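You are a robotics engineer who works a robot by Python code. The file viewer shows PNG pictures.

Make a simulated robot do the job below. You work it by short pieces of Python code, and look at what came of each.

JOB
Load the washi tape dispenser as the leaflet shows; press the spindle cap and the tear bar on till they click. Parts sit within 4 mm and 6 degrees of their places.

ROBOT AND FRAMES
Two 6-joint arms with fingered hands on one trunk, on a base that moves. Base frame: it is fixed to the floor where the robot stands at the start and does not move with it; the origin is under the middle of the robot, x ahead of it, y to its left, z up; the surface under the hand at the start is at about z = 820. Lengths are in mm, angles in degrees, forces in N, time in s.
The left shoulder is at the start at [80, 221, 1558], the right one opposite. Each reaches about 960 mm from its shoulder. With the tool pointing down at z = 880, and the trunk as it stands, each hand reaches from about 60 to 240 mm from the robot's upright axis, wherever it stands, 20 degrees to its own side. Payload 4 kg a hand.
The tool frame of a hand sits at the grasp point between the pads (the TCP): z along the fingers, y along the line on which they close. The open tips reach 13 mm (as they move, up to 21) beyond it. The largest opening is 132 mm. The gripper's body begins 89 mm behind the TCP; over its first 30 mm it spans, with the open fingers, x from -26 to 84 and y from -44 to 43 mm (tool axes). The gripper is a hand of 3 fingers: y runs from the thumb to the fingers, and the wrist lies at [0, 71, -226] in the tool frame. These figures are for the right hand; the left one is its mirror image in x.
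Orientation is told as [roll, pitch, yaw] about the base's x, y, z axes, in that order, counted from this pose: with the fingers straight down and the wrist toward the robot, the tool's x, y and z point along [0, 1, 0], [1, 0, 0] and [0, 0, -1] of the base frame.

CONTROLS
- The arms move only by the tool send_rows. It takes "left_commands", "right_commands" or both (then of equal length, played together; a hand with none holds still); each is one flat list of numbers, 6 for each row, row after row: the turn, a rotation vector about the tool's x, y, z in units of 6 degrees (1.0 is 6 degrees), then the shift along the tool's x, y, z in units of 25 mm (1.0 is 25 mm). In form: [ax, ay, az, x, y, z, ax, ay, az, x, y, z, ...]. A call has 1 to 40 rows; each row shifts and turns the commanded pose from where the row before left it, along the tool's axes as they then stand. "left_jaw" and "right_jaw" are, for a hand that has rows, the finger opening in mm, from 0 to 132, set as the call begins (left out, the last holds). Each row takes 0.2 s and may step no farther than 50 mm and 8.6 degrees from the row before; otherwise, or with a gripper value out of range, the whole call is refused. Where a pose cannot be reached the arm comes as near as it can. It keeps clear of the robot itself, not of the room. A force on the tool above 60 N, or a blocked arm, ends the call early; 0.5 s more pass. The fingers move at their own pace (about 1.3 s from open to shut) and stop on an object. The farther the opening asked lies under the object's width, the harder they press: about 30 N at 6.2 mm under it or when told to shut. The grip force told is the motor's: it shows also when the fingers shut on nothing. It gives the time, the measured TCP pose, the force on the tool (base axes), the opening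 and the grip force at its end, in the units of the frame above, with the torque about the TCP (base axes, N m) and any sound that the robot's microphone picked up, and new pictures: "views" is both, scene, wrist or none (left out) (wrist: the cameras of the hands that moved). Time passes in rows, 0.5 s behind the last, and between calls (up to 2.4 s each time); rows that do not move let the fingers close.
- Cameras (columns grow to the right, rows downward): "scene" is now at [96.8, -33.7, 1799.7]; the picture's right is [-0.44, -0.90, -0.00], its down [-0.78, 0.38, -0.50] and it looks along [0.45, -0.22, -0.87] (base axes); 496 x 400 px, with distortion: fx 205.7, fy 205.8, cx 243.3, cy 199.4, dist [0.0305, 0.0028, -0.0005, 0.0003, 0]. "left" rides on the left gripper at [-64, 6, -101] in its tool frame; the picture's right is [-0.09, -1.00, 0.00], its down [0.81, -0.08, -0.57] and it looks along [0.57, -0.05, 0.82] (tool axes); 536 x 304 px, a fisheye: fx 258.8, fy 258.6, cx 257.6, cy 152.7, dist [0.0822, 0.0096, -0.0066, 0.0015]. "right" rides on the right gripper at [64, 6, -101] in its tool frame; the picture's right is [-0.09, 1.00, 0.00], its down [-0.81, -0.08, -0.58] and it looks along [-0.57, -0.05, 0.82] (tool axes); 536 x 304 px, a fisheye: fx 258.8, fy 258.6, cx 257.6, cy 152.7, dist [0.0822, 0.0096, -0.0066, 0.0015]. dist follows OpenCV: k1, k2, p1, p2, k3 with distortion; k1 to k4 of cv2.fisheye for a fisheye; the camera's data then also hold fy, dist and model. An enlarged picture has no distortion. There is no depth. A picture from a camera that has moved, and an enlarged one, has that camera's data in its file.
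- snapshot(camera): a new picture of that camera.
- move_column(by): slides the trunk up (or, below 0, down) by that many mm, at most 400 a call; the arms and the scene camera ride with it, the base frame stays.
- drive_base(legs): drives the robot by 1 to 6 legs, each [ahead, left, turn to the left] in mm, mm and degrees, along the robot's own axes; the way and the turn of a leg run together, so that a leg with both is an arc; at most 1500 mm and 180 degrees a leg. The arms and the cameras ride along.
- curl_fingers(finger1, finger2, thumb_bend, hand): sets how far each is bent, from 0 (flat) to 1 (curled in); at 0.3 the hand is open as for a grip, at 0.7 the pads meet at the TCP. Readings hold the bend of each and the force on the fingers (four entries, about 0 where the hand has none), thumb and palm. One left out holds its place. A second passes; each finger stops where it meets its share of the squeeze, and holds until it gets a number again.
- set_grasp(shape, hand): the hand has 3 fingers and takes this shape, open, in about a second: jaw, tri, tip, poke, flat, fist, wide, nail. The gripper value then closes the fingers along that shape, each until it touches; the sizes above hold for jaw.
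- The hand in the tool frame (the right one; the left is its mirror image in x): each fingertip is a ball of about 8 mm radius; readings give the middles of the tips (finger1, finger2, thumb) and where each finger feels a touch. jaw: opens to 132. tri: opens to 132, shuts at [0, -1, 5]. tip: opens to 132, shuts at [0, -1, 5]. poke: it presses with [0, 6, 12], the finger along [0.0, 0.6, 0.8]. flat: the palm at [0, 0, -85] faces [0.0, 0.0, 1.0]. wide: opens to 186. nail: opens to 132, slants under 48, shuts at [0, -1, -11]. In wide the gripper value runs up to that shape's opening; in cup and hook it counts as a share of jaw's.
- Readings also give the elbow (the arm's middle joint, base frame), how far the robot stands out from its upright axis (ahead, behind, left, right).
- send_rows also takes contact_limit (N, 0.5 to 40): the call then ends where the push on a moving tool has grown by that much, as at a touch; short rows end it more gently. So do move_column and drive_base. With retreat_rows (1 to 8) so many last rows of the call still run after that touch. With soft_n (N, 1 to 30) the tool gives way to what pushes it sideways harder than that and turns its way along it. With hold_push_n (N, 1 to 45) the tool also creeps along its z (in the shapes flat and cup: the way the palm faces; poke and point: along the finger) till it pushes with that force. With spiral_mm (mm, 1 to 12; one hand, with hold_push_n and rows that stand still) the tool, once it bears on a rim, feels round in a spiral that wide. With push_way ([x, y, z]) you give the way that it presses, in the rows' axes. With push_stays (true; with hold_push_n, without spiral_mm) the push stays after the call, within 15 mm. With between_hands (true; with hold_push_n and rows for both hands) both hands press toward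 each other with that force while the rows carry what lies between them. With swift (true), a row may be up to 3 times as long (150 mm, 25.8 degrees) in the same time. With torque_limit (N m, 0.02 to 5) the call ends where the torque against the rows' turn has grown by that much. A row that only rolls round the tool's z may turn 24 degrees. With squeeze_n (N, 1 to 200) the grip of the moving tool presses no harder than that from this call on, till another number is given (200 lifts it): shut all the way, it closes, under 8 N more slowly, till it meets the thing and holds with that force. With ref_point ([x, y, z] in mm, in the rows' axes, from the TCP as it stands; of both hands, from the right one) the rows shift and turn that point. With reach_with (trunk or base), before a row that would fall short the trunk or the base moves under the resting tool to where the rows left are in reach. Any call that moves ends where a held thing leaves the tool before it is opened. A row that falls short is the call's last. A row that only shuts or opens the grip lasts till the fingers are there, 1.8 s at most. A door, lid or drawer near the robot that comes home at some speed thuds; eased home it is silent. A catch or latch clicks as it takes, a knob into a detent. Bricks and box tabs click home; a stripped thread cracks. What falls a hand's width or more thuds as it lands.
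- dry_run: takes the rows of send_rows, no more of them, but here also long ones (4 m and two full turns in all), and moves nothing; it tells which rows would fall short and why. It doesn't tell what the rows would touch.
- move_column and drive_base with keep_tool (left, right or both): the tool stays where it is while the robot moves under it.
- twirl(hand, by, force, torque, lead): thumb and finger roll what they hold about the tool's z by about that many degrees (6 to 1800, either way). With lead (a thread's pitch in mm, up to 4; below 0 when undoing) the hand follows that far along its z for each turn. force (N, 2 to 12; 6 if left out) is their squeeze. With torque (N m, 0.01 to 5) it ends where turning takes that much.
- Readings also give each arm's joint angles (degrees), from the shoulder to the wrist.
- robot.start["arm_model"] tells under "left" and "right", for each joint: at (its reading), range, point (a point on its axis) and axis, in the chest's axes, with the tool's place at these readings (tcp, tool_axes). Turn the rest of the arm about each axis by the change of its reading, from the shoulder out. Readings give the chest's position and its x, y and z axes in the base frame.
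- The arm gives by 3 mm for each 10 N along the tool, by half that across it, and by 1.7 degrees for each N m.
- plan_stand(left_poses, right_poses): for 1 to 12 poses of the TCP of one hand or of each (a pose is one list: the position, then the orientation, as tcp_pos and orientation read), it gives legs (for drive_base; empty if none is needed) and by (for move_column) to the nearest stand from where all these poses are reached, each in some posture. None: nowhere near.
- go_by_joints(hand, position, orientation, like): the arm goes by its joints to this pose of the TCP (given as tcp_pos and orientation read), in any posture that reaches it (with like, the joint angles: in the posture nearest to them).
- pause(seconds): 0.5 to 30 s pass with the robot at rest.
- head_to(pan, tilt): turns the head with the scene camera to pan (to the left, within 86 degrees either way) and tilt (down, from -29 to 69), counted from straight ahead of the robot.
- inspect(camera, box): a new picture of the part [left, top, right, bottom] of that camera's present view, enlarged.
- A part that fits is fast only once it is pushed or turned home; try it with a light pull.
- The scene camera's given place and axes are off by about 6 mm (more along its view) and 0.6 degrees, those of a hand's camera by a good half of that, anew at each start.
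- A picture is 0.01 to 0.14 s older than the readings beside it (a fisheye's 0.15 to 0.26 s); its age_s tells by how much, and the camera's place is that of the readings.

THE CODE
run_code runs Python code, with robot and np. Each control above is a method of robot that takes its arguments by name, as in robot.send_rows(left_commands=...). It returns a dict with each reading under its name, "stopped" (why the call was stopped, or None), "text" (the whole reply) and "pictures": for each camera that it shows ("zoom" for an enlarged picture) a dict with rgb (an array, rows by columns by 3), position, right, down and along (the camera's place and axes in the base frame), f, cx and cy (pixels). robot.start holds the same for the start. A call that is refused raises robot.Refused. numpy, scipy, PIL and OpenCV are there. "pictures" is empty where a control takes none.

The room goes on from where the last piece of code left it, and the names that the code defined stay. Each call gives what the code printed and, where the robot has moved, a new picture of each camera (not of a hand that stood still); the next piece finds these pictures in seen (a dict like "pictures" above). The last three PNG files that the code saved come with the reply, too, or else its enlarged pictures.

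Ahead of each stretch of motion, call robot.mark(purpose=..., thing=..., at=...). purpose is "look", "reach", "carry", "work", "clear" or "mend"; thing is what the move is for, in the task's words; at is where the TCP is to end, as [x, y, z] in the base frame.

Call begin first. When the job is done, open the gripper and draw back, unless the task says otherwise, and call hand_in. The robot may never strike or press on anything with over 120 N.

Request:
begin()

```text
The code runs in /workdir/runs/start0.
time: 0.0
left_tcp_pos: [566.5, -45.1, 986.3]
left_orientation: [0.1, 0.1, 0.0]
left_force: [-1.1, -0.5, 0.6]
left_torque: [0.02, -0.02, 0.02]
left_width: 131.9
left_gripper_force: 0.0
left_shape: jaw
left_bend: [0.3, 0.3, 0.3]
left_finger forces: [0.0, 0.0, 0.0, 0.0, 0.0, 0.0]
left_fingertips: [[-11.5, 73.7, 4.9], [12.7, 74.1, 5.4], [0.1, -75.0, 3.5]]
left_joint angles: [-25.5, 43.3, 0.0, 36.3, 17.9, -115.6, 28.0]
left_elbow: [336.9, 99.2, 1311.6]
right_tcp_pos: [219.7, -623.3, 940.8]
right_orientation: [0.1, 0.0, -0.1]
right_force: [-0.2, 0.5, 0.1]
right_torque: [0.0, 0.01, -0.04]
right_width: 132.0
right_gripper_force: 0.1
right_shape: jaw
right_bend: [0.3, 0.3, 0.3]
right_finger forces: [0.0, 0.0, 0.0, 0.1, 0.0, 0.0]
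right_fingertips: [[12.2, 74.3, 4.7], [-12.6, 74.2, 4.8], [0.1, -75.1, 4.1]]
right_joint angles: [62.6, 10.9, 0.0, 80.7, -36.9, -108.4, -69.3]
right_elbow: [132.1, -317.3, 1198.6]
trunk travel left (down, up): [-811.0, 29.0]
robot x, y, heading: [-1.0, -3.2, -0.3]
stands out: [703.0, 290.0, 314.0, 673.0]
chest position: [3.3, -3.7, 1558.3]
chest axes: [[1.0, 0.0, -0.0023], [0.0, 1.0, 0.0017], [0.0023, -0.0017, 1.0]]
head pan, tilt: [-26.1, 59.9]
at 0 s; pictures: scene, right, left
```

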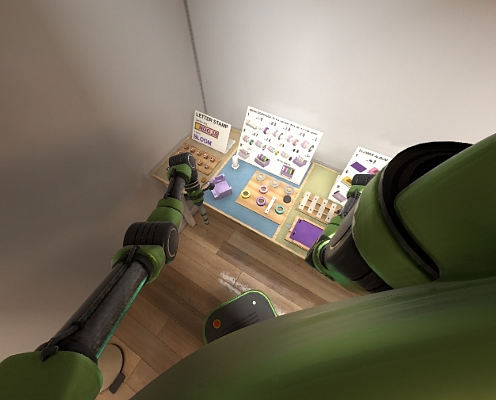

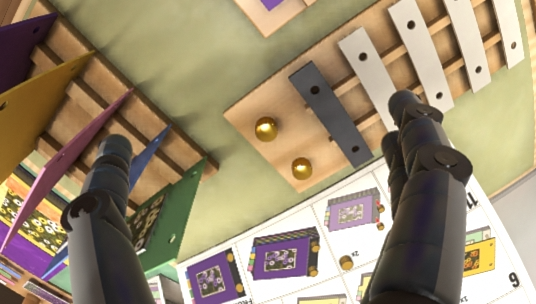

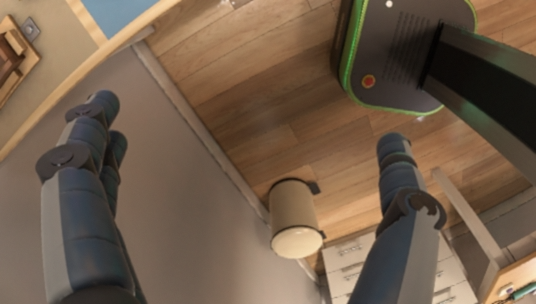

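```python
from PIL import Image
print(robot.start.keys())
r=robot.inspect(camera="scene", box=[232,100,328,190])
print(r['text'])
z=r['pictures']['zoom']; print({k:(v if k!='rgb' else v.shape) for k,v in z.items()})
r=robot.inspect(camera="scene", box=[200,145,310,240])
print(r['text'])
print(robot.start['arm_model'])
```

```text
dict_keys(['stopped', 'text', 'time', 'left_tcp_pos', 'left_orientation', 'left_force', 'left_torque', 'left_width', 'left_gripper_force', 'left_shape', 'left_bend', 'left_finger forces', 'left_fingertips', 'left_joint angles', 'left_elbow', 'right_tcp_pos', 'right_orientation', 'right_force', 'right_torque', 'right_width', 'right_gripper_force', 'right_shape', 'right_bend', 'right_finger forces', 'right_fingertips', 'right_joint angles', 'right_elbow', 'trunk travel left (down, up)', 'robot x, y, heading', 'stands out', 'chest position', 'chest axes', 'head pan, tilt', 'pictures', 'arm_model'])
4.41 times; it has an f, cx and cy of its own
{'position': array([  96.8,  -33.7, 1799.7]), 'right': array([-4.40e-01, -8.98e-01, -5.00e-04]), 'down': array([-0.7778,  0.3814, -0.4995]), 'along': array([ 0.4488, -0.2194, -0.8663]), 'f': 908.1, 'cx': 86.8, 'cy': 435.2, 'age_s': 0.055, 'rgb': (394, 496, 3)}
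4.16 times; it has an f, cx and cy of its own
{'left': {'at': [-25.51, 43.34, 0.0, 36.26, 17.87, -115.59, 28.01], 'range': [[-107.0, 107.0], [-66.0, 124.0], [0.0, 0.0], [2.0, 147.0], [-164.0, 164.0], [-115.0, 115.0], [-172.0, 172.0]], 'point': [[76.1, 223.6, 103.6], [76.3, 223.4, -0.1], [146.2, 190.0, -81.6], [334.1, 100.3, -245.9], [425.2, 56.8, -302.7], [631.8, -41.8, -344.0], [587.0, -41.9, -397.7]], 'axis': [[-0.0023, 0.0017, 1.0], [-0.4306, -0.9025, 0.0005], [0.0, 0.0, 0.0], [-0.4306, -0.9025, 0.0005], [-0.8882, 0.4238, 0.1776], [-0.3605, -0.8823, 0.3025], [0.6406, 0.0015, 0.7678]], 'slides': [False, False, False, False, False, False, False], 'tcp': [561.7, -42.2, -569.8], 'tool_axes': [[-0.0001, 1.0, -0.0018], [1.0, 0.0001, 0.0028], [0.0028, -0.0018, -1.0]]}, 'right': {'at': [62.62, 10.89, 0.0, 80.68, -36.93, -108.4, -69.3], 'range': [[-107.0, 107.0], [-66.0, 124.0], [0.0, 0.0], [2.0, 147.0], [-164.0, 164.0], [-115.0, 115.0], [-172.0, 172.0]], 'point': [[76.1, -218.1, 104.3], [76.3, -218.2, 0.7], [86.4, -237.3, -109.7], [126.9, -314.8, -360.1], [177.8, -412.9, -394.8], [284.7, -619.4, -387.8], [239.9, -619.5, -441.6]], 'axis': [[0.0023, -0.0017, -1.0], [-0.888, -0.4599, -0.0013], [0.0, 0.0, 0.0], [-0.888, -0.4599, -0.0013], [0.4596, -0.8876, 0.0299], [-0.7188, -0.352, 0.5995], [-0.6399, -0.0018, -0.7684]], 'slides': [False, False, False, False, False, False, False], 'tcp': [214.8, -619.9, -613.7], 'tool_axes': [[0.0, 1.0, -0.0023], [1.0, 0.0, 0.0037], [0.0037, -0.0023, -1.0]]}}
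at 0 s; pictures: 002_zoom.png, 003_zoom.png
```

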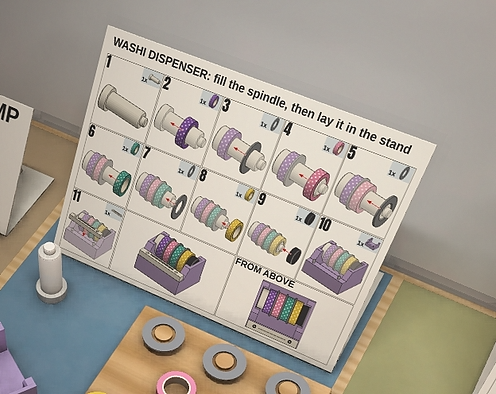

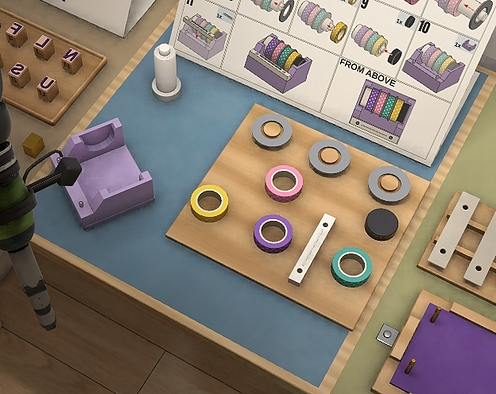

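```python
import cv2, os
def zoom(box, cam="scene", name=None, up=2):
    r=robot.inspect(camera=cam, box=box)
    z=r['pictures']['zoom']
    if name:
        im=Image.fromarray(z['rgb'].astype(np.uint8))
        im=im.resize((im.width*up,im.height*up),Image.LANCZOS); im.save(name)
    return z
z1=zoom([240,108,290,148],name='a.png')
z2=zoom([272,118,322,158],name='b.png')
z3=zoom([236,140,312,190],name='c.png')
```

```text
at 0 s; pictures: a.png, b.png, c.png
```

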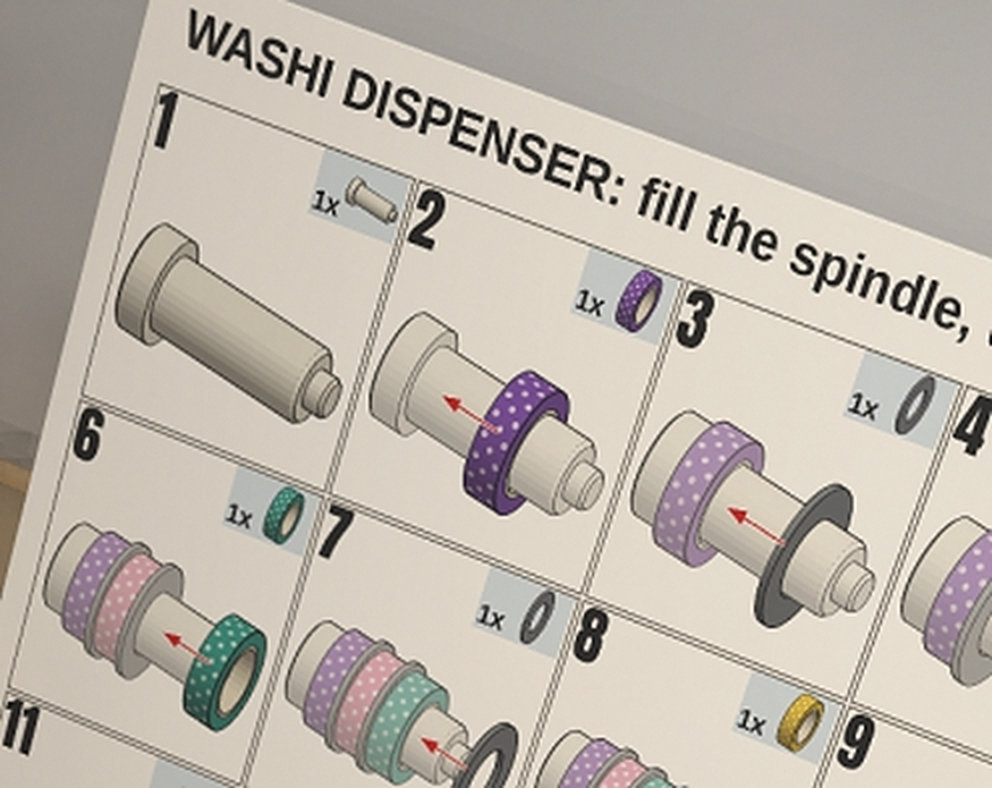

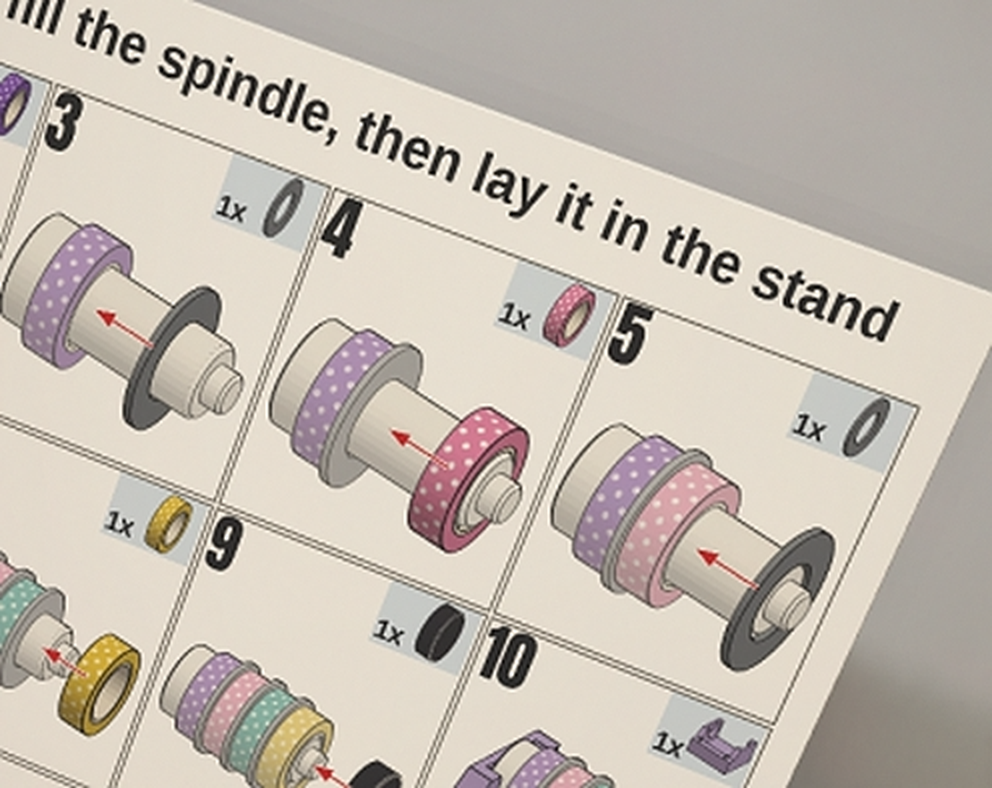

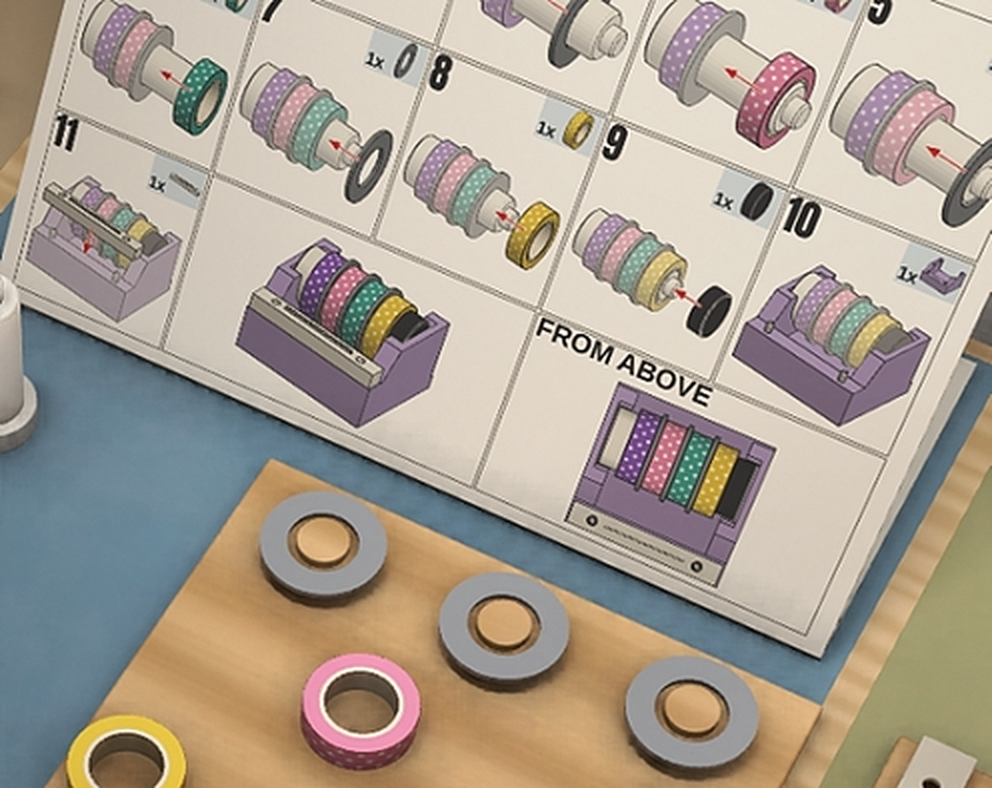

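```python
z1=zoom([236,146,276,178],name='a.png')
z2=zoom([274,152,314,184],name='b.png')
z3=zoom([204,148,264,204],name='c.png')
```

```text
at 0 s; pictures: a.png, b.png, c.png
```

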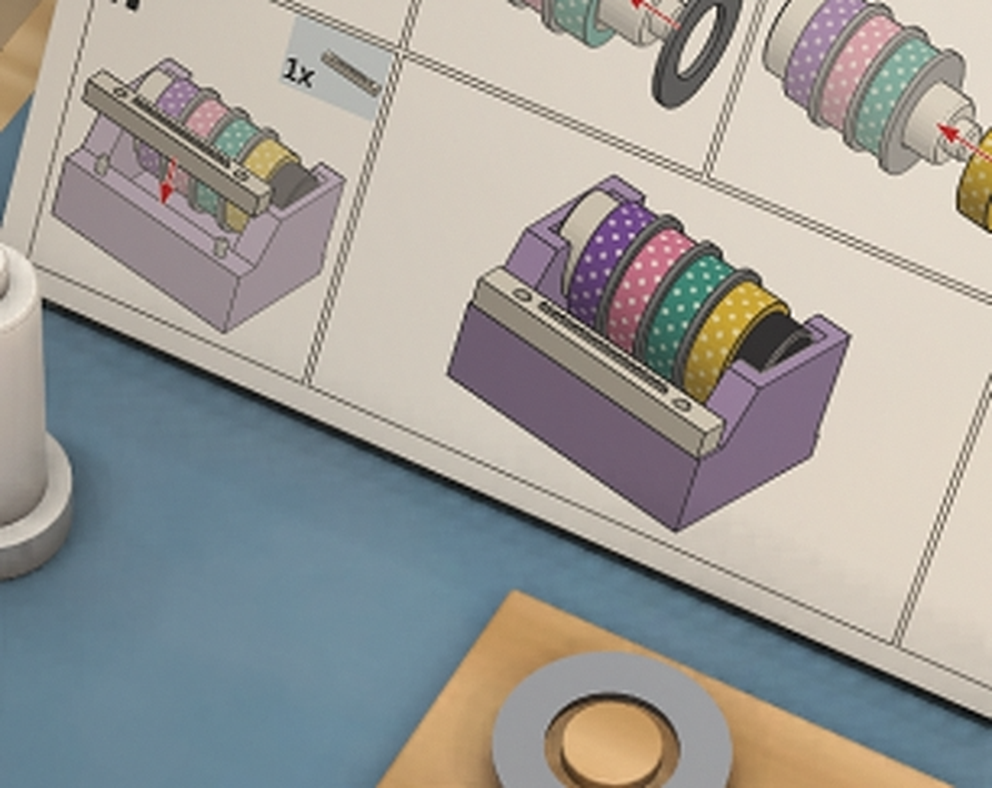

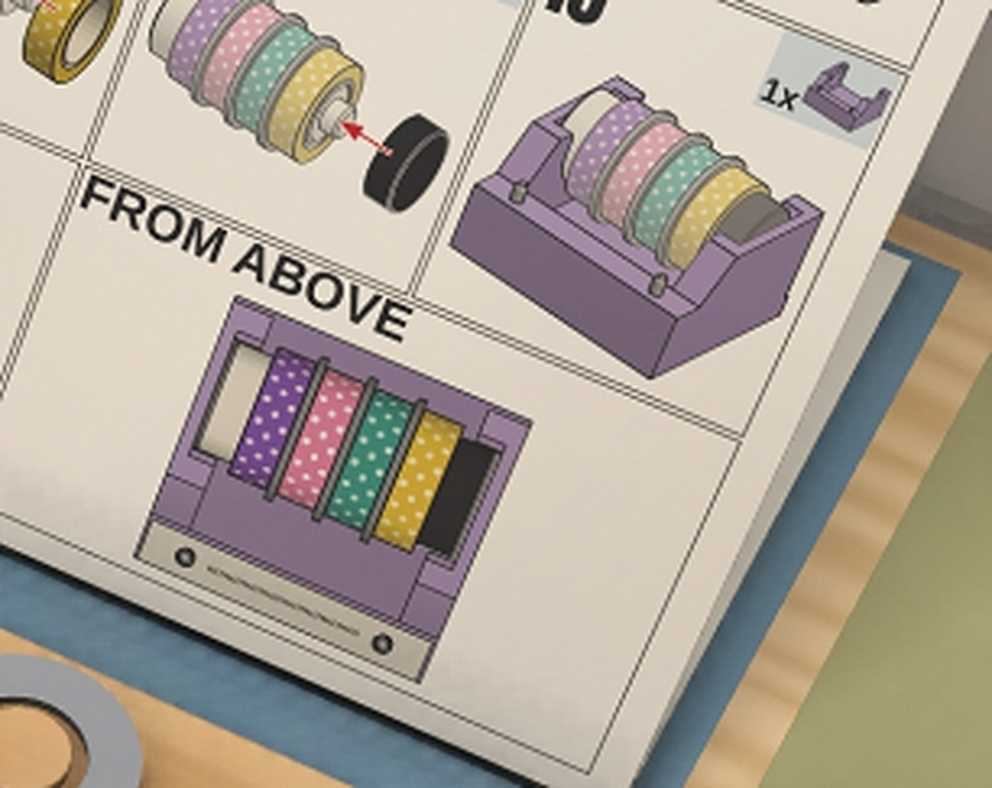

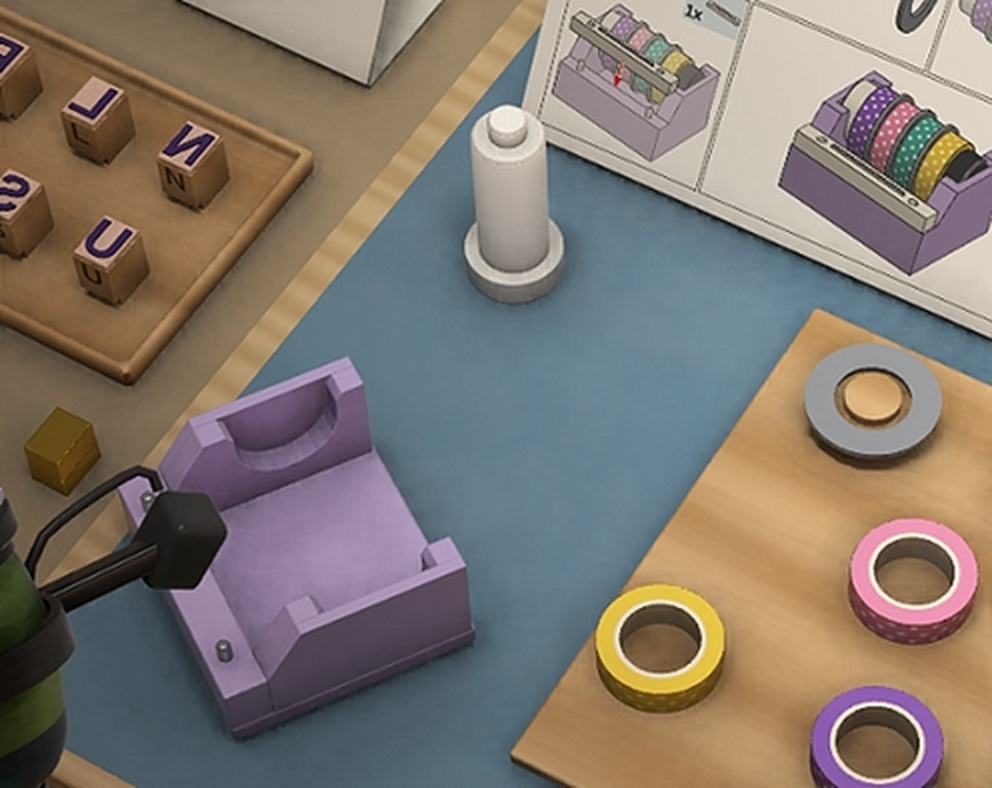

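```python
z4=zoom([236,168,301,226],name='a.png')
z5=zoom([255,185,300,222],name='b.png')
z6=zoom([206,170,242,202],name='c.png')
```

```text
at 0 s; pictures: a.png, b.png, c.png
```

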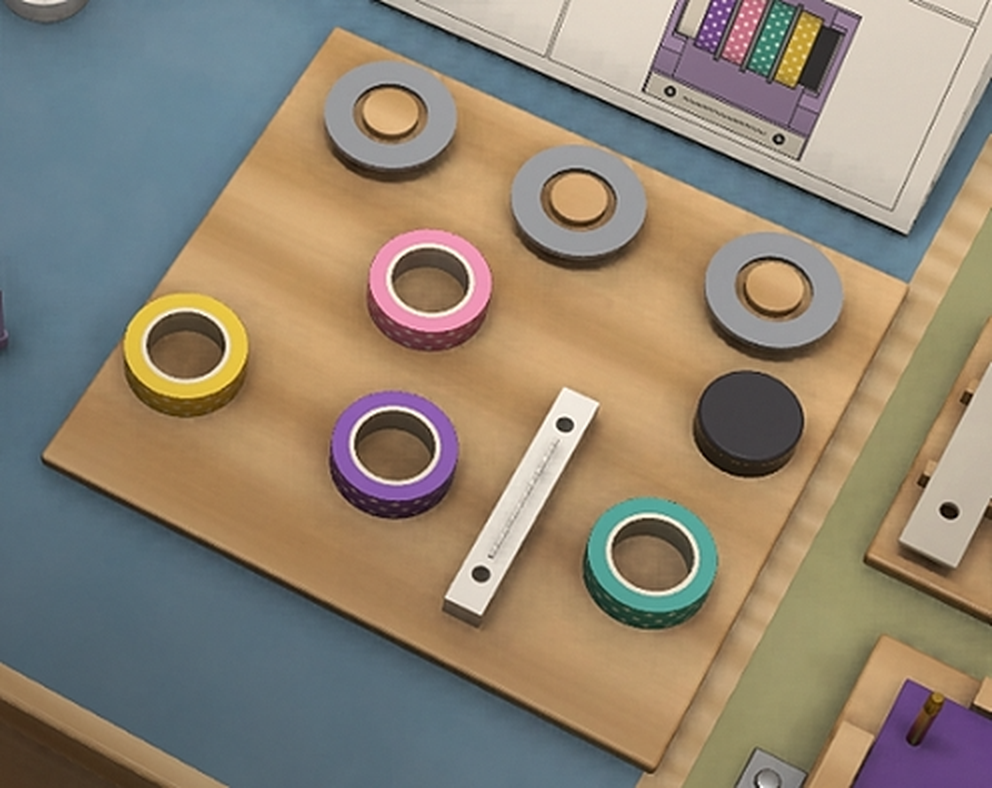

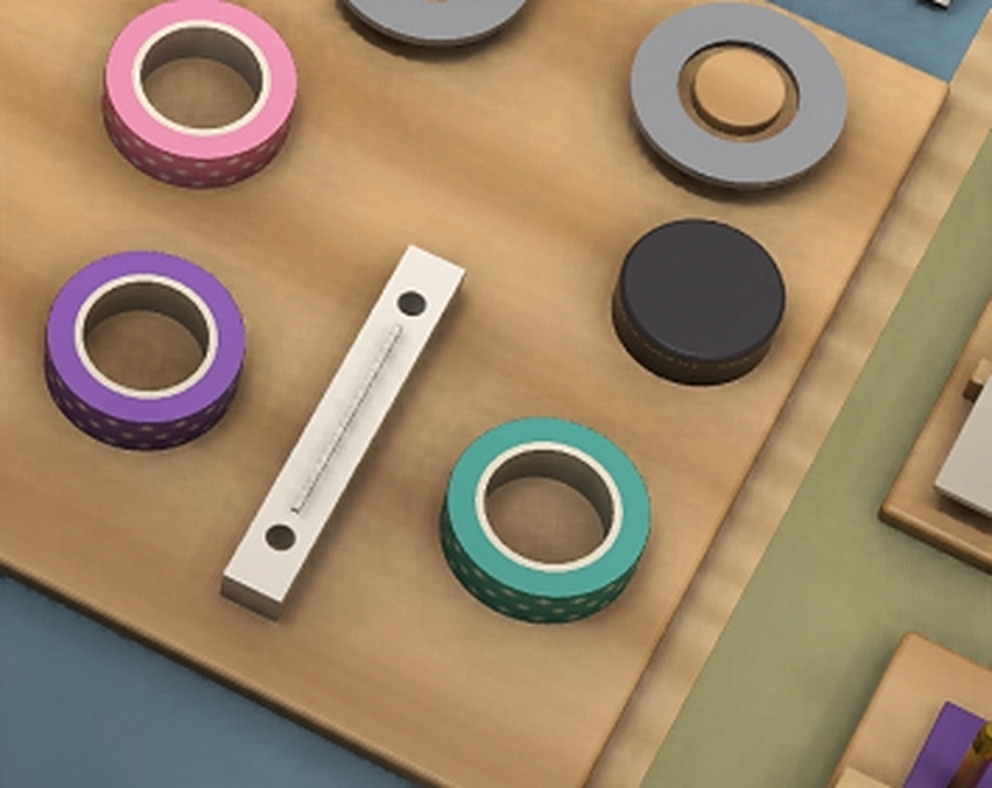

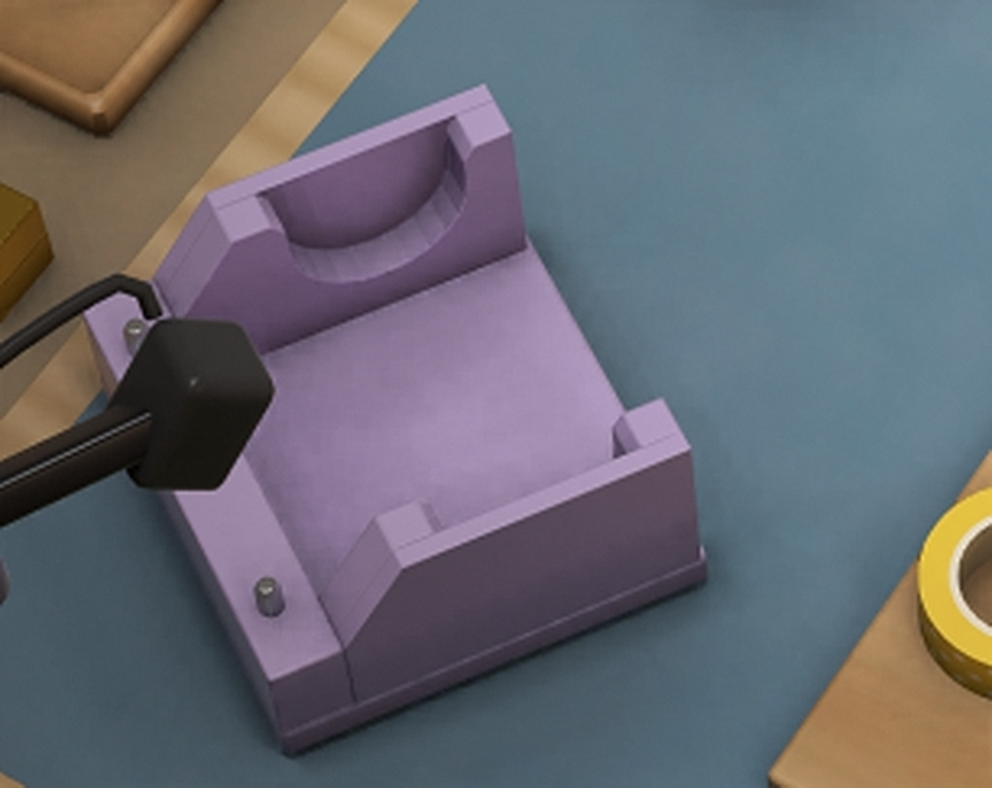

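```python
np.set_printoptions(precision=1,suppress=True,linewidth=150)
def ray(c,u,v,up=1):
    # u,v in (upscaled) picture pixels
    u=(u+0.5)/up-0.5; v=(v+0.5)/up-0.5
    x=(u-c['cx'])/c['f']; y=(v-c['cy'])/c.get('fy',c['f'])
    if c.get('dist') is not None:
        K=np.array([[c['f'],0,c['cx']],[0,c.get('fy',c['f']),c['cy']],[0,0,1.]])
        p=np.array([[[u,v]]],float)
        if 'fish' in str(c.get('model')):
            x,y=cv2.fisheye.undistortPoints(p,K,np.array(c['dist'],float))[0,0]
        else:
            x,y=cv2.undistortPoints(p,K,np.array(c['dist'],float))[0,0]
    d=np.array(c['along'])+x*np.array(c['right'])+y*np.array(c['down'])
    return np.array(c['position'],float), d/np.linalg.norm(d)
def bp(c,u,v,z,up=2):
    o,d=ray(c,u,v,up); return o+d*(z-o[2])/d[2]
def proj(c,P,up=2):
    P=np.atleast_2d(np.array(P,float))-np.array(c['position'])
    X=np.stack([P@np.array(c['right']),P@np.array(c['down']),P@np.array(c['along'])],1)
    if c.get('dist') is not None:
        K=np.array([[c['f'],0,c['cx']],[0,c.get('fy',c['f']),c['cy']],[0,0,1.]])
        if 'fish' in str(c.get('model')):
            uv=cv2.fisheye.projectPoints(X.reshape(-1,1,3),np.zeros(3),np.zeros(3),K,np.array(c['dist'],float))[0].reshape(-1,2)
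        else:
            uv=cv2.projectPoints(X.reshape(-1,1,3),np.zeros(3),np.zeros(3),K,np.array(c['dist'],float))[0].reshape(-1,2)
    else:
        uv=np.stack([c['cx']+c['f']*X[:,0]/X[:,2], c['cy']+c.get('fy',c['f'])*X[:,1]/X[:,2]],1)
    return (uv+0.5)*up-0.5
for k,c in robot.start['pictures'].items(): print(k,{a:(b if a!='rgb' else b.shape) for a,b in c.items()})
for n,(u,v,z) in dict(yel=(186,346,840),pink=(430,281,840),pur=(394,446,840),teal=(651,555,840),s1=(390,116,835),s2=(579,201,835),s3=(774,291,835),cap=(749,415,840),h1=(565,424,835),h2=(481,574,835),
   b1=(337,29,826),b2=(908,284,826),b3=(655,768,826),b4=(42,457,826)).items():
    print(n,bp(z4,u,v,z))
print('yel d',np.linalg.norm(bp(z4,123,346,840)-bp(z4,249,346,840)),np.linalg.norm(bp(z4,147,346,840)-bp(z4,225,346,840)))
print('sp d',np.linalg.norm(bp(z4,511,201,835)-bp(z4,647,201,835)),np.linalg.norm(bp(z4,542,199,835)-bp(z4,616,199,835)))
print('cap d',np.linalg.norm(bp(z4,696,415,840)-bp(z4,804,415,840)))
print('spindle base',bp(z3,515,262,820), np.linalg.norm(bp(z3,464,252,832)-bp(z3,565,252,832)))
for z in [880,890,900,910,920]: print(z,bp(z3,507,119,z))
for n,(u,v,z) in dict(a=(290,757,820),b=(706,578,820),c=(528,245,826)).items(): print(n,bp(z6,u,v,z))
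print('leaflet', bp(z3,520,130,820),bp(z4,908,233,820))
```

```text
scene {'position': array([  96.8,  -33.7, 1799.7]), 'right': array([-0.4, -0.9, -0. ]), 'down': array([-0.8,  0.4, -0.5]), 'along': array([ 0.4, -0.2, -0.9]), 'f': 205.7, 'cx': 243.3, 'cy': 199.4, 'fy': 205.8, 'dist': array([ 0.,  0., -0.,  0.,  0.]), 'model': 'radial', 'age_s': 0.055, 'rgb': (400, 496, 3)}
right {'position': array([ 226.4, -558.4, 1043.6]), 'right': array([ 1. , -0.1, -0. ]), 'down': array([-0.1, -0.8,  0.6]), 'along': array([-0.1, -0.6, -0.8]), 'f': 258.8, 'cx': 257.6, 'cy': 152.7, 'fy': 258.6, 'dist': array([ 0.1,  0. , -0. ,  0. ]), 'model': 'fisheye', 'age_s': 0.237, 'rgb': (304, 536, 3)}
left {'position': array([ 573.1, -111.1, 1086.3]), 'right': array([-1. , -0.1,  0. ]), 'down': array([-0.1,  0.8,  0.6]), 'along': array([-0.1,  0.6, -0.8]), 'f': 258.8, 'cx': 257.6, 'cy': 152.7, 'fy': 258.6, 'dist': array([ 0.1,  0. , -0. ,  0. ]), 'model': 'fisheye', 'age_s': 0.249, 'rgb': (304, 536, 3)}
yel [ 622.4 -304.7  840. ]
pink [ 606.4 -407.9  840. ]
pur [ 544.8 -357.7  840. ]
teal [ 458.7 -423.5  840. ]
s1 [ 689.7 -435.   835. ]
s2 [ 616.5 -484.9  835. ]
s3 [ 542.8 -533.9  835. ]
cap [ 495.3 -490.9  840. ]
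h1 [ 526.  -425.3  835. ]
h2 [ 482.4 -362.4  835. ]
b1 [ 746.7 -440.4  826. ]
b2 [ 525.5 -590.2  826. ]
b3 [ 386.1 -383.9  826. ]
b4 [ 608.8 -233.9  826. ]
yel d 50.70729929703059 31.390232894783594
sp d 56.73048172029541 30.881395950097406
cap d 42.83419951289025
spindle base [ 830.8 -339.3  820. ] 42.83392431687571
880 [ 855.7 -349.5  880. ]
890 [ 847.4 -346.1  890. ]
900 [ 839.2 -342.6  900. ]
910 [ 830.9 -339.2  910. ]
920 [ 822.7 -335.8  920. ]
a [ 663.6 -142.2  820. ]
b [ 665.3 -244.7  820. ]
c [ 763.6 -244.1  826. ]
leaflet [ 896.9 -372.6  820. ] [ 549.6 -607.9  820. ]
at 0 s; pictures: none, as the robot has not moved
```

```python
from scipy.spatial.transform import Rotation as Rot, Slerp
from scipy.optimize import least_squares
AM=robot.start['arm_model']
R0=np.array([[0,1,0],[1,0,0],[0,0,-1.]]).T
def o2R(o): return Rot.from_euler('xyz',o,degrees=True).as_matrix()@R0
def R2o(R): return Rot.from_matrix(R@R0.T).as_euler('xyz',degrees=True)
def Rz(a): return Rot.from_euler('z',a,degrees=True).as_matrix()
IDX=[0,1,3,4,5,6]
def rod(a,t):
    K=np.array([[0,-a[2],a[1]],[a[2],0,-a[0]],[-a[1],a[0],0]]); return np.eye(3)+np.sin(t)*K+(1-np.cos(t))*K@K
class Arm:
    def __init__(s,h):
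        m=AM[h]; s.q0=np.array(m['at'])[IDX]; s.rng=np.array(m['range'])[IDX]
        s.P=np.array(m['point'])[IDX]; s.A=np.array(m['axis'])[IDX]; s.A/=np.linalg.norm(s.A,axis=1)[:,None]
        s.tcp=np.array(m['tcp']); u,_,v=np.linalg.svd(np.array(m['tool_axes']).T); s.R=u@v
    def fk(s,q,full=False):
        R=np.eye(3); t=np.zeros(3); Ps=[];As=[]
        for i in range(6):
            Ps.append(R@s.P[i]+t); As.append(R@s.A[i])
            Ri=rod(s.A[i],np.radians(q[i]-s.q0[i])); t=R@(s.P[i]-Ri@s.P[i])+t; R=R@Ri
        p=R@s.tcp+t
        return (p,R@s.R,np.array(Ps),np.array(As)) if full else (p,R@s.R)
    def ik(s,p,R,q,n=40,lim=True):
        q=np.array(q,float)
        for k in range(n):
            pp,RR,Ps,As=s.fk(q,True)
            e=np.r_[(p-pp)/200,Rot.from_matrix(R@RR.T).as_rotvec()]
            if np.linalg.norm(e)<1e-4: break
            J=np.vstack([np.cross(As,pp-Ps).T/200,As.T])
            dq=J.T@np.linalg.solve(J@J.T+1e-3*np.eye(6),e)
            dq*=min(1,0.5/np.abs(dq).max())
            q=q+np.degrees(dq)
            if lim: q=np.clip(q,s.rng[:,0],s.rng[:,1])
        return q,np.linalg.norm(e)
    def margin(s,q): return np.minimum(q-s.rng[:,0],s.rng[:,1]-q)
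ARM={h:Arm(h) for h in ['left','right']}
for h in ARM:
    a=ARM[h]
    p,R,Ps,As=a.fk(np.zeros(6),True); print(h,p,'\n',np.round(R,2).tolist(),'\n',Ps,'\n',np.round(As,2).tolist())
sc=robot.start['pictures']['scene']
print('table front',bp(z4,0,665,820),bp(z4,260,788,820))
for uv in [(205,325),(215,308),(255,290),(270,298),(276,316)]: print('base',bp(sc,*uv,200,up=1))
zz=zoom([130,80,400,300],name='a.png')
zz2=zoom([180,240,320,350],name='b.png')
```

```text
left [ 169.4  221.9 -935.2] 
 [[-0.0, 0.76, 0.64], [1.0, 0.0, -0.0], [-0.0, 0.64, -0.76]] 
 [[  76.1  223.6  103.6]
 [  76.3  223.4   -0.1]
 [ 115.2  222.8 -375. ]
 [  77.5  222.6 -484.5]
 [  78.1  222.2 -717.1]
 [  78.2  222.1 -787. ]] 
 [[-0.0, 0.0, 1.0], [0.0, -1.0, 0.0], [0.0, -1.0, 0.0], [-0.0, 0.0, 1.0], [0.0, -1.0, 0.0], [-0.0, 0.0, 1.0]]
right [ 169.2 -219.8 -934.5] 
 [[-0.0, 0.76, 0.64], [1.0, 0.0, -0.0], [-0.0, 0.64, -0.76]] 
 [[  76.1 -218.1  104.3]
 [  76.3 -218.3    0.7]
 [ 115.1 -218.9 -374.2]
 [  77.3 -219.  -483.7]
 [  77.9 -219.4 -716.4]
 [  78.  -219.5 -786.4]] 
 [[0.0, -0.0, -1.0], [-0.0, -1.0, 0.0], [-0.0, -1.0, 0.0], [0.0, -0.0, -1.0], [-0.0, -1.0, 0.0], [0.0, -0.0, -1.0]]
table front [ 535.7 -181.8  820. ] [ 446.3 -248.5  820. ]
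base [179.7 207.5 200. ]
base [241.2 112.1 200. ]
base [ 219.7 -185.8  200. ]
base [ 128.7 -256.2  200. ]
base [  17.6 -238.3  200. ]
at 0 s; pictures: a.png, b.png
```

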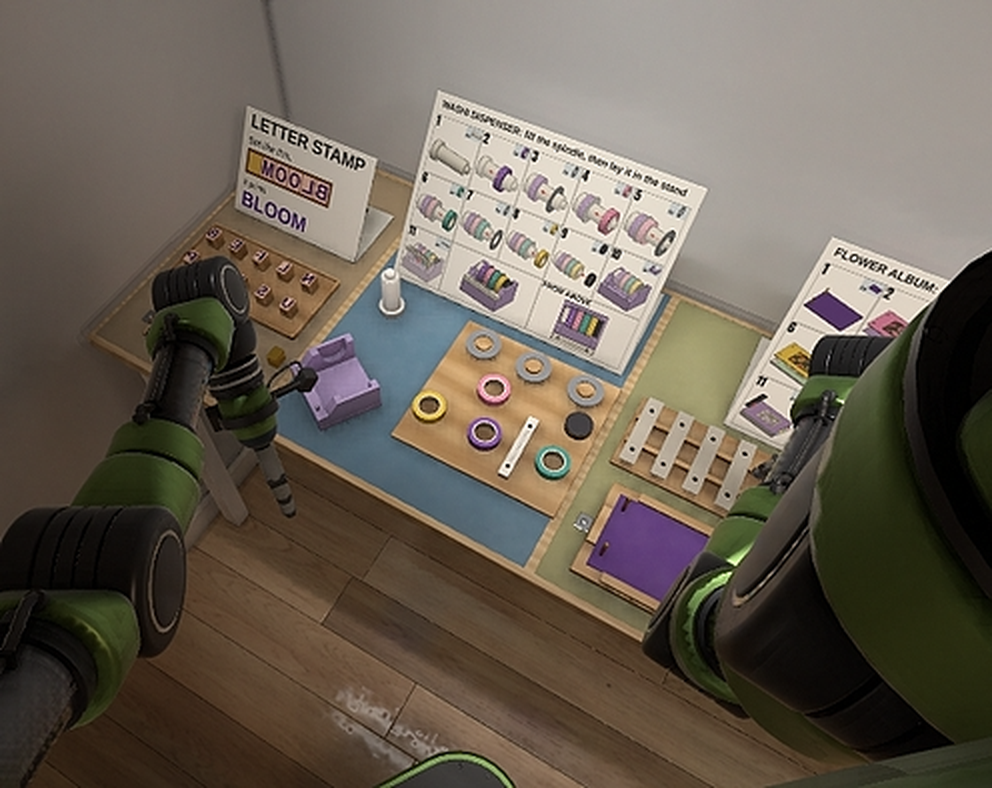

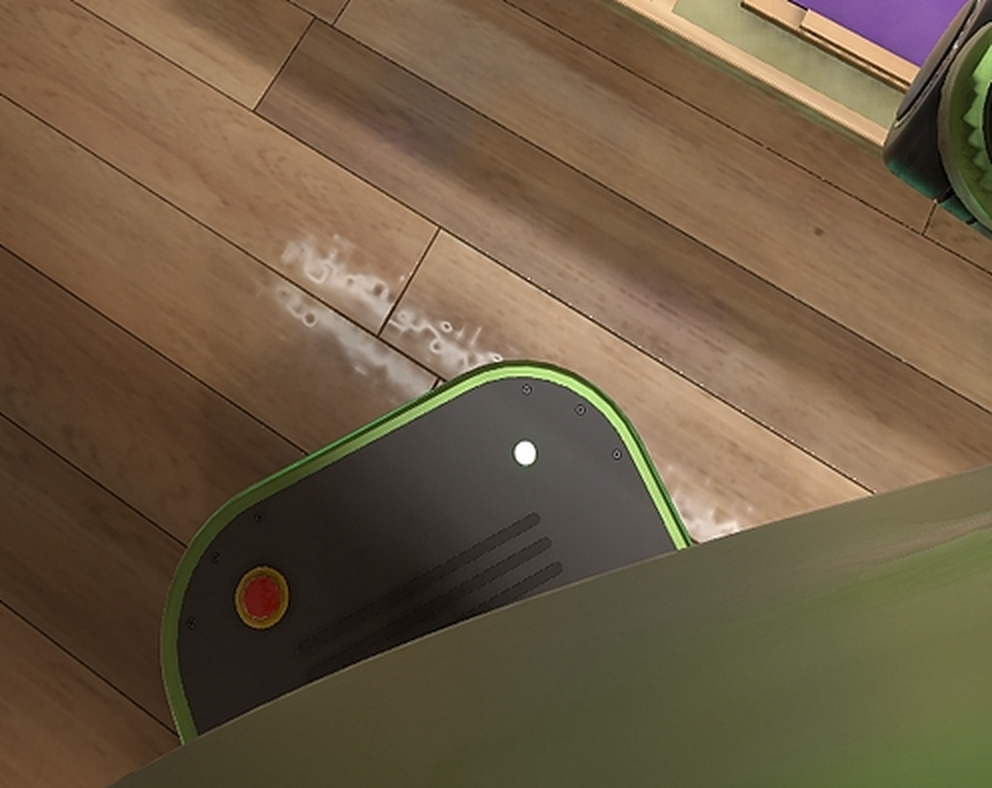

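```python
W=Rz(-56)@np.array([1.,0,0]); U=Rz(-56)@np.array([0,1.,0]); Z=np.array([0,0,1.])
def wu(P): return np.array([P@W,P@U,P[2]])
def T(w,u,z): return w*W+u*U+z*Z
for (u,v),uu in [((440,91),535),((708,187),116)]:
    o,d=ray(zz,u,v,2)
    for z in [1060,1080,1100,1120]: print(wu(o+d*(z-o[2])/d[2]),end=' ')
    print()
print('table left corners',wu(bp(zz,80,337,820)),wu(bp(zz,240,187,820)),'leg foot',wu(bp(zz,240,523,0)))
def Rdown(yaw): return o2R([0,0,yaw])
def toChest(p,R,st):
    bx,by,h,zc=st; Rb=Rz(h); return Rb.T@(p-np.array([bx,by,zc])),Rb.T@R
def track(h,poses,st,q,step=40,ang=15):
    a=ARM[h]; out=[]; prev=None; worst=0
    for p,R in poses:
        if prev is None: seq=[(p,R)]
        else:
            rv=Rot.from_matrix(R@prev[1].T).as_rotvec(); n=int(max(1,np.linalg.norm(p-prev[0])/step,np.degrees(np.linalg.norm(rv))/ang))
            seq=[(prev[0]+(p-prev[0])*t,Rot.from_rotvec(rv*t).as_matrix()@prev[1]) for t in np.linspace(0,1,n+1)[1:]]
        for pp,RR in seq:
            q,e=a.ik(*toChest(pp,RR,st),q); worst=max(worst,e)
        out.append((q.copy(),worst)); worst=0; prev=(p,R)
    return out
def sidegrip(hand,az,al,camup=True):
    hdir=Rz(az)@np.array([1.,0,0]); z=np.cos(np.radians(al))*hdir-np.sin(np.radians(al))*Z
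    up=np.sin(np.radians(al))*hdir+np.cos(np.radians(al))*Z
    s=(1 if hand=='right' else -1)*(1 if camup else -1)
    x=s*up; return np.stack([x,np.cross(z,x),z],1)
SP=np.array([831,-339,865.]); ST=np.array([713,-210,865.])
Ry=lambda a: Rot.from_euler('y',a,degrees=True).as_matrix()
Rx=lambda a: Rot.from_euler('x',a,degrees=True).as_matrix()
def allik(h,p,R,st):
    a=ARM[h]; sols=[]
    for q5 in [-120,-40,40,120]:
        for q6 in [-70,70]:
            for q7 in [-110,0,110]:
                q,e=a.ik(*toChest(p,R,st),[0,30,0+70,q5,q6,q7],n=30)
                if e<1e-3 and not any(np.abs(q-s).max()<2 for s in sols): sols.append(q)
    return sols
for h,u0 in [('left',120),('right',450)]:
    st=(*T(130,u0,0)[:2],-56,1340)
    print(h)
    for yaw in [-90,-45,0,45,90,135,180,-135]:
        print(' yaw rel',yaw,[s for s in allik(h,T(600,252,835),Rdown(-56+yaw),st)],[s for s in allik(h,T(746,499,840),Rdown(-56+yaw),st)])
    for cu in [True,False]:
      for al in [25,45]:
        Rf=Ry(-90)@sidegrip(h,180,al,cu)
        print(' final',cu,al,allik(h,ST,Rf,st))
        for az in [-11,-56,-100,-146]: print('   init',az,allik(h,SP,sidegrip(h,az,al,cu),st))
```

```text
[ 988.3  549.  1060. ] [ 963.8  535.9 1080. ] [ 939.3  522.7 1100. ] [ 914.8  509.5 1120. ] 
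[ 991.9  118.6 1060. ] [ 967.3  117.1 1080. ] [ 942.7  115.5 1100. ] [ 918.1  114.  1120. ] 
table left corners [441.6 911.6 820. ] [852.1 894.7 820. ] leg foot [498.  844.5   0. ]
left
 yaw rel -90 [] [array([   9. ,   27. ,   76.2,  -39.7,  -94.5, -105.4]), array([  9. ,  27. ,  76.2, 140.3,  94.5,  74.6])]
 yaw rel -45 [] []
 yaw rel 0 [] []
 yaw rel 45 [] []
 yaw rel 90 [array([  -2.9,    3.6,  108.1,   41.5, -104.8,  106.6]), array([  -3. ,    3.6,  108.1, -138.5,  104.8,  -73.4])] [array([  22.8,   34. ,   64.8,   39.4, -111.4,   77.9]), array([  22.8,   34. ,   64.8, -140.6,  111.4, -102.1])]
 yaw rel 135 [array([  -6.8,   -3.5,  116.1, -156.3,   80.2,  -35.4]), array([ -6.8,  -3.5, 116.1,  23.7, -80.2, 144.6])] [array([  22.8,   24.5,   80.2, -143.6,   87.8,  -63.7]), array([ 22.8,  24.5,  80.2,  36.4, -87.8, 116.3])]
 yaw rel 180 [array([ -15.8,   -5.1,  117.7,  -10.5,  -74.1, -164.9])] [array([ 18.4,  18.7,  89. ,  12.4, -69.7, 161.2])]
 yaw rel -135 [array([ -22.3,    0.3,  112. ,  -36.5,  -93.6, -121.3]), array([-22.4,   0.3, 112. , 143.5,  93.6,  58.7])] [array([  12.2,   19.7,   87.4,  -21.4,  -73.2, -147.4]), array([ 12.2,  19.7,  87.5, 158.6,  73.2,  32.6])]
 final True 25 []
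   init -11 [array([  10.2,   -5. ,  100.7, -162.6,   26. ,  -91.8]), array([ 10.2,  -5. , 100.7,  17.4, -26. ,  88.2])]
   init -56 [array([ 34.2,   3.4,  91.6,  69.5, -79.5,  25.8]), array([  34.2,    3.4,   91.6, -110.5,   79.5, -154.2])]
   init -100 []
   init -146 []
 final True 45 []
   init -11 [array([  14. ,    1.5,  104.4, -159.9,   52.1,  -80.5]), array([ 14. ,   1.5, 104.4,  20.1, -52.1,  99.5])]
   init -56 [array([  30.9,    9.8,   94.4, -124.1,   90.2, -130.4]), array([ 30.9,   9.8,  94.4,  55.9, -90.2,  49.6])]
   init -100 []
   init -146 []
 final False 25 [array([  19.8,  -14.8,  128.3, -160. ,   71.9,  -62. ]), array([ 19.8, -14.8, 128.3,  20. , -71.9, 118. ])]
   init -11 [array([ -4.9,   9.9,  83.5, -71.4, -93.7, -19.1]), array([ -4.9,   9.9,  83.5, 108.6,  93.7, 160.9])]
   init -56 [array([ 14.4,  -5.7, 101.4, -47.9, -37.3, -55.5]), array([ 14.4,  -5.7, 101.4, 132.1,  37.4, 124.5])]
   init -100 [array([  35.9,    6.2,   88.2,   56.1,  -43.4, -167.8]), array([  35.9,    6.2,   88.2, -123.9,   43.4,   12.2])]
   init -146 [array([  37.7,   39.1,   38.1, -107.7,   81.1,  -27.2]), array([ 37.7,  39.1,  38.1,  72.3, -81.1, 152.8])]
 final False 45 [array([  9.9, -24.4, 127.6,   4.3, -46.3, 117.6])]
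   init -11 [array([  -0.8,   15. ,   87.3,  -58.7, -101.4,  -40.3]), array([ -0.8,  15. ,  87.3, 121.3, 101.4, 139.7])]
   init -56 [array([ 12.7,   1.7, 104.2, -35.8, -60.4, -80.9]), array([ 12.7,   1.7, 104.2, 144.2,  60.4,  99.1])]
   init -100 [array([  30. ,    8.4,   96.2,   25.4,  -52.8, -152.6]), array([  30. ,    8.4,   96.2, -154.6,   52.8,   27.5])]
   init -146 [array([  34. ,   30. ,   64.5, -124.8,   79.4,  -20.1]), array([ 34. ,  30.1,  64.5,  55.2, -79.4, 159.9])]
right
 yaw rel -90 [array([   7.3,    4. ,  107.5,   43.2, -111. ,   99.1]), array([   7.3,    4. ,  107.5, -136.8,  111. ,  -80.9])] [array([-20.1,  31.9,  68.1,  37.4, -85.3, 111.9]), array([ -20.1,   31.9,   68.1, -142.6,   85.3,  -68.1])]
 yaw rel -45 [] [array([ -20.3,   43.4,   48. ,   37.7, -106.8,   71.5]), array([ -20.3,   43.4,   48. , -142.3,  106.8, -108.5])]
 yaw rel 0 [] [array([ -23.7,   60.7,   14.3,   16.3, -111.8,   24.7]), array([ -23.7,   60.5,   14.6, -163.7,  111.9, -155.3])]
 yaw rel 45 [] []
 yaw rel 90 [array([ -13.1,    5.1,  106.3,  -43.4, -114.6,  -94.6]), array([-13.1,   5.1, 106.3, 136.6, 114.6,  85.4])] [array([ -32.1,   45.7,   43.8,  -35.2, -109.6,  -64. ]), array([-32.1,  45.7,  43.8, 144.8, 109.6, 115.9])]
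 yaw rel 135 [array([ -11.6,   -2.8,  115.3,  -32.4,  -88.2, -129.5]), array([-11.6,  -2.8, 115.3, 147.6,  88.2,  50.5])] [array([ -33. ,   33.7,   65.2,  -38.8,  -89.3, -104.9]), array([-33. ,  33.7,  65.3, 141.2,  89.3,  75.1])]
 yaw rel 180 [] [array([ -29.8,   26. ,   77.9,  -19.8,  -69.1, -148.9]), array([-29.7,  26. ,  77.9, 160.2,  69. ,  31.1])]
 yaw rel -135 [array([   4.9,   -3.7,  116.2, -150.3,   85. ,  -45.1]), array([  4.9,  -3.7, 116.2,  29.6, -85. , 134.9])] [array([-24. ,  25.3,  78.9,  14.6, -66.9, 157.8])]
 final True 25 [array([ -38.6,   -6.2,  120.3,  -31.5,  -80.1, -102.3]), array([-38.6,  -6.2, 120.4, 148.5,  80.1,  77.7])]
   init -11 [array([ -9.4,  10.6,  82.4,  70.3, -80.1,  23.6]), array([  -9.4,   10.6,   82.4, -109.7,   80.1, -156.5])]
   init -56 [array([ -30.6,    0.9,   94.3, -153.8,   27. , -100.9]), array([-30.6,   0.9,  94.3,  26.2, -27. ,  79.2])]
   init -100 [array([-46.4,  18.4,  71.9, 115.2,  50.5,  -0.1])]
   init -146 []
 final True 45 [array([-34.5, -17.4, 122.5, -29. , -55.2, -88.7]), array([-34.5, -17.4, 122.5, 151. ,  55.2,  91.3])]
   init -11 [array([ -12.5,   16.8,   84.7, -123.5,   90. , -133.4]), array([-12.5,  16.8,  84.7,  56.5, -90. ,  46.6])]
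   init -56 [array([ -27.5,    7.6,   97.1, -156. ,   52.1,  -85. ]), array([-27.5,   7.6,  97.1,  24. , -52.2,  95. ])]
   init -100 [array([-41.2,  18.5,  82.3, -36.2, -55.2, 166.5]), array([-41.2,  18.5,  82.3, 143.8,  55.2, -13.5])]
   init -146 [array([ -42.4,   47.5,   33.4,  -58. ,  -78.9, -143.6]), array([-42.4,  47.5,  33.5, 122. ,  78.9,  36.3])]
 final False 25 [array([ -18.4,    3.7,  109.5,   50.6, -113.5,   64.5]), array([ -18.4,    3.7,  109.5, -129.4,  113.5, -115.6])]
   init -11 [array([-26.8,   0.5,  94.8, -44.2, -34.3, -59.3]), array([-26.8,   0.5,  94.8, 135.8,  34.3, 120.6])]
   init -56 [array([-45.4,  14.9,  76.8, -70.9, -88.9, -18.9]), array([-45.4,  14.9,  76.8, 109.1,  88.9, 161.1])]
   init -100 []
   init -146 []
 final False 45 [array([ -11.9,   -5.2,  111.6,   59.2, -102.1,   44.7]), array([ -11.9,   -5.2,  111.6, -120.8,  102.1, -135.3])]
   init -11 [array([-28.6,   7.7,  97. , -33.4, -57.3, -83.3]), array([-28.6,   7.7,  97. , 146.7,  57.3,  96.7])]
   init -56 [array([-41.8,  20.2,  79.8, -57.7, -96.9, -40.3]), array([-41.8,  20.2,  79.9, 122.4,  96.8, 139.6])]
   init -100 []
   init -146 []
at 0 s; pictures: none, as the robot has not moved
```

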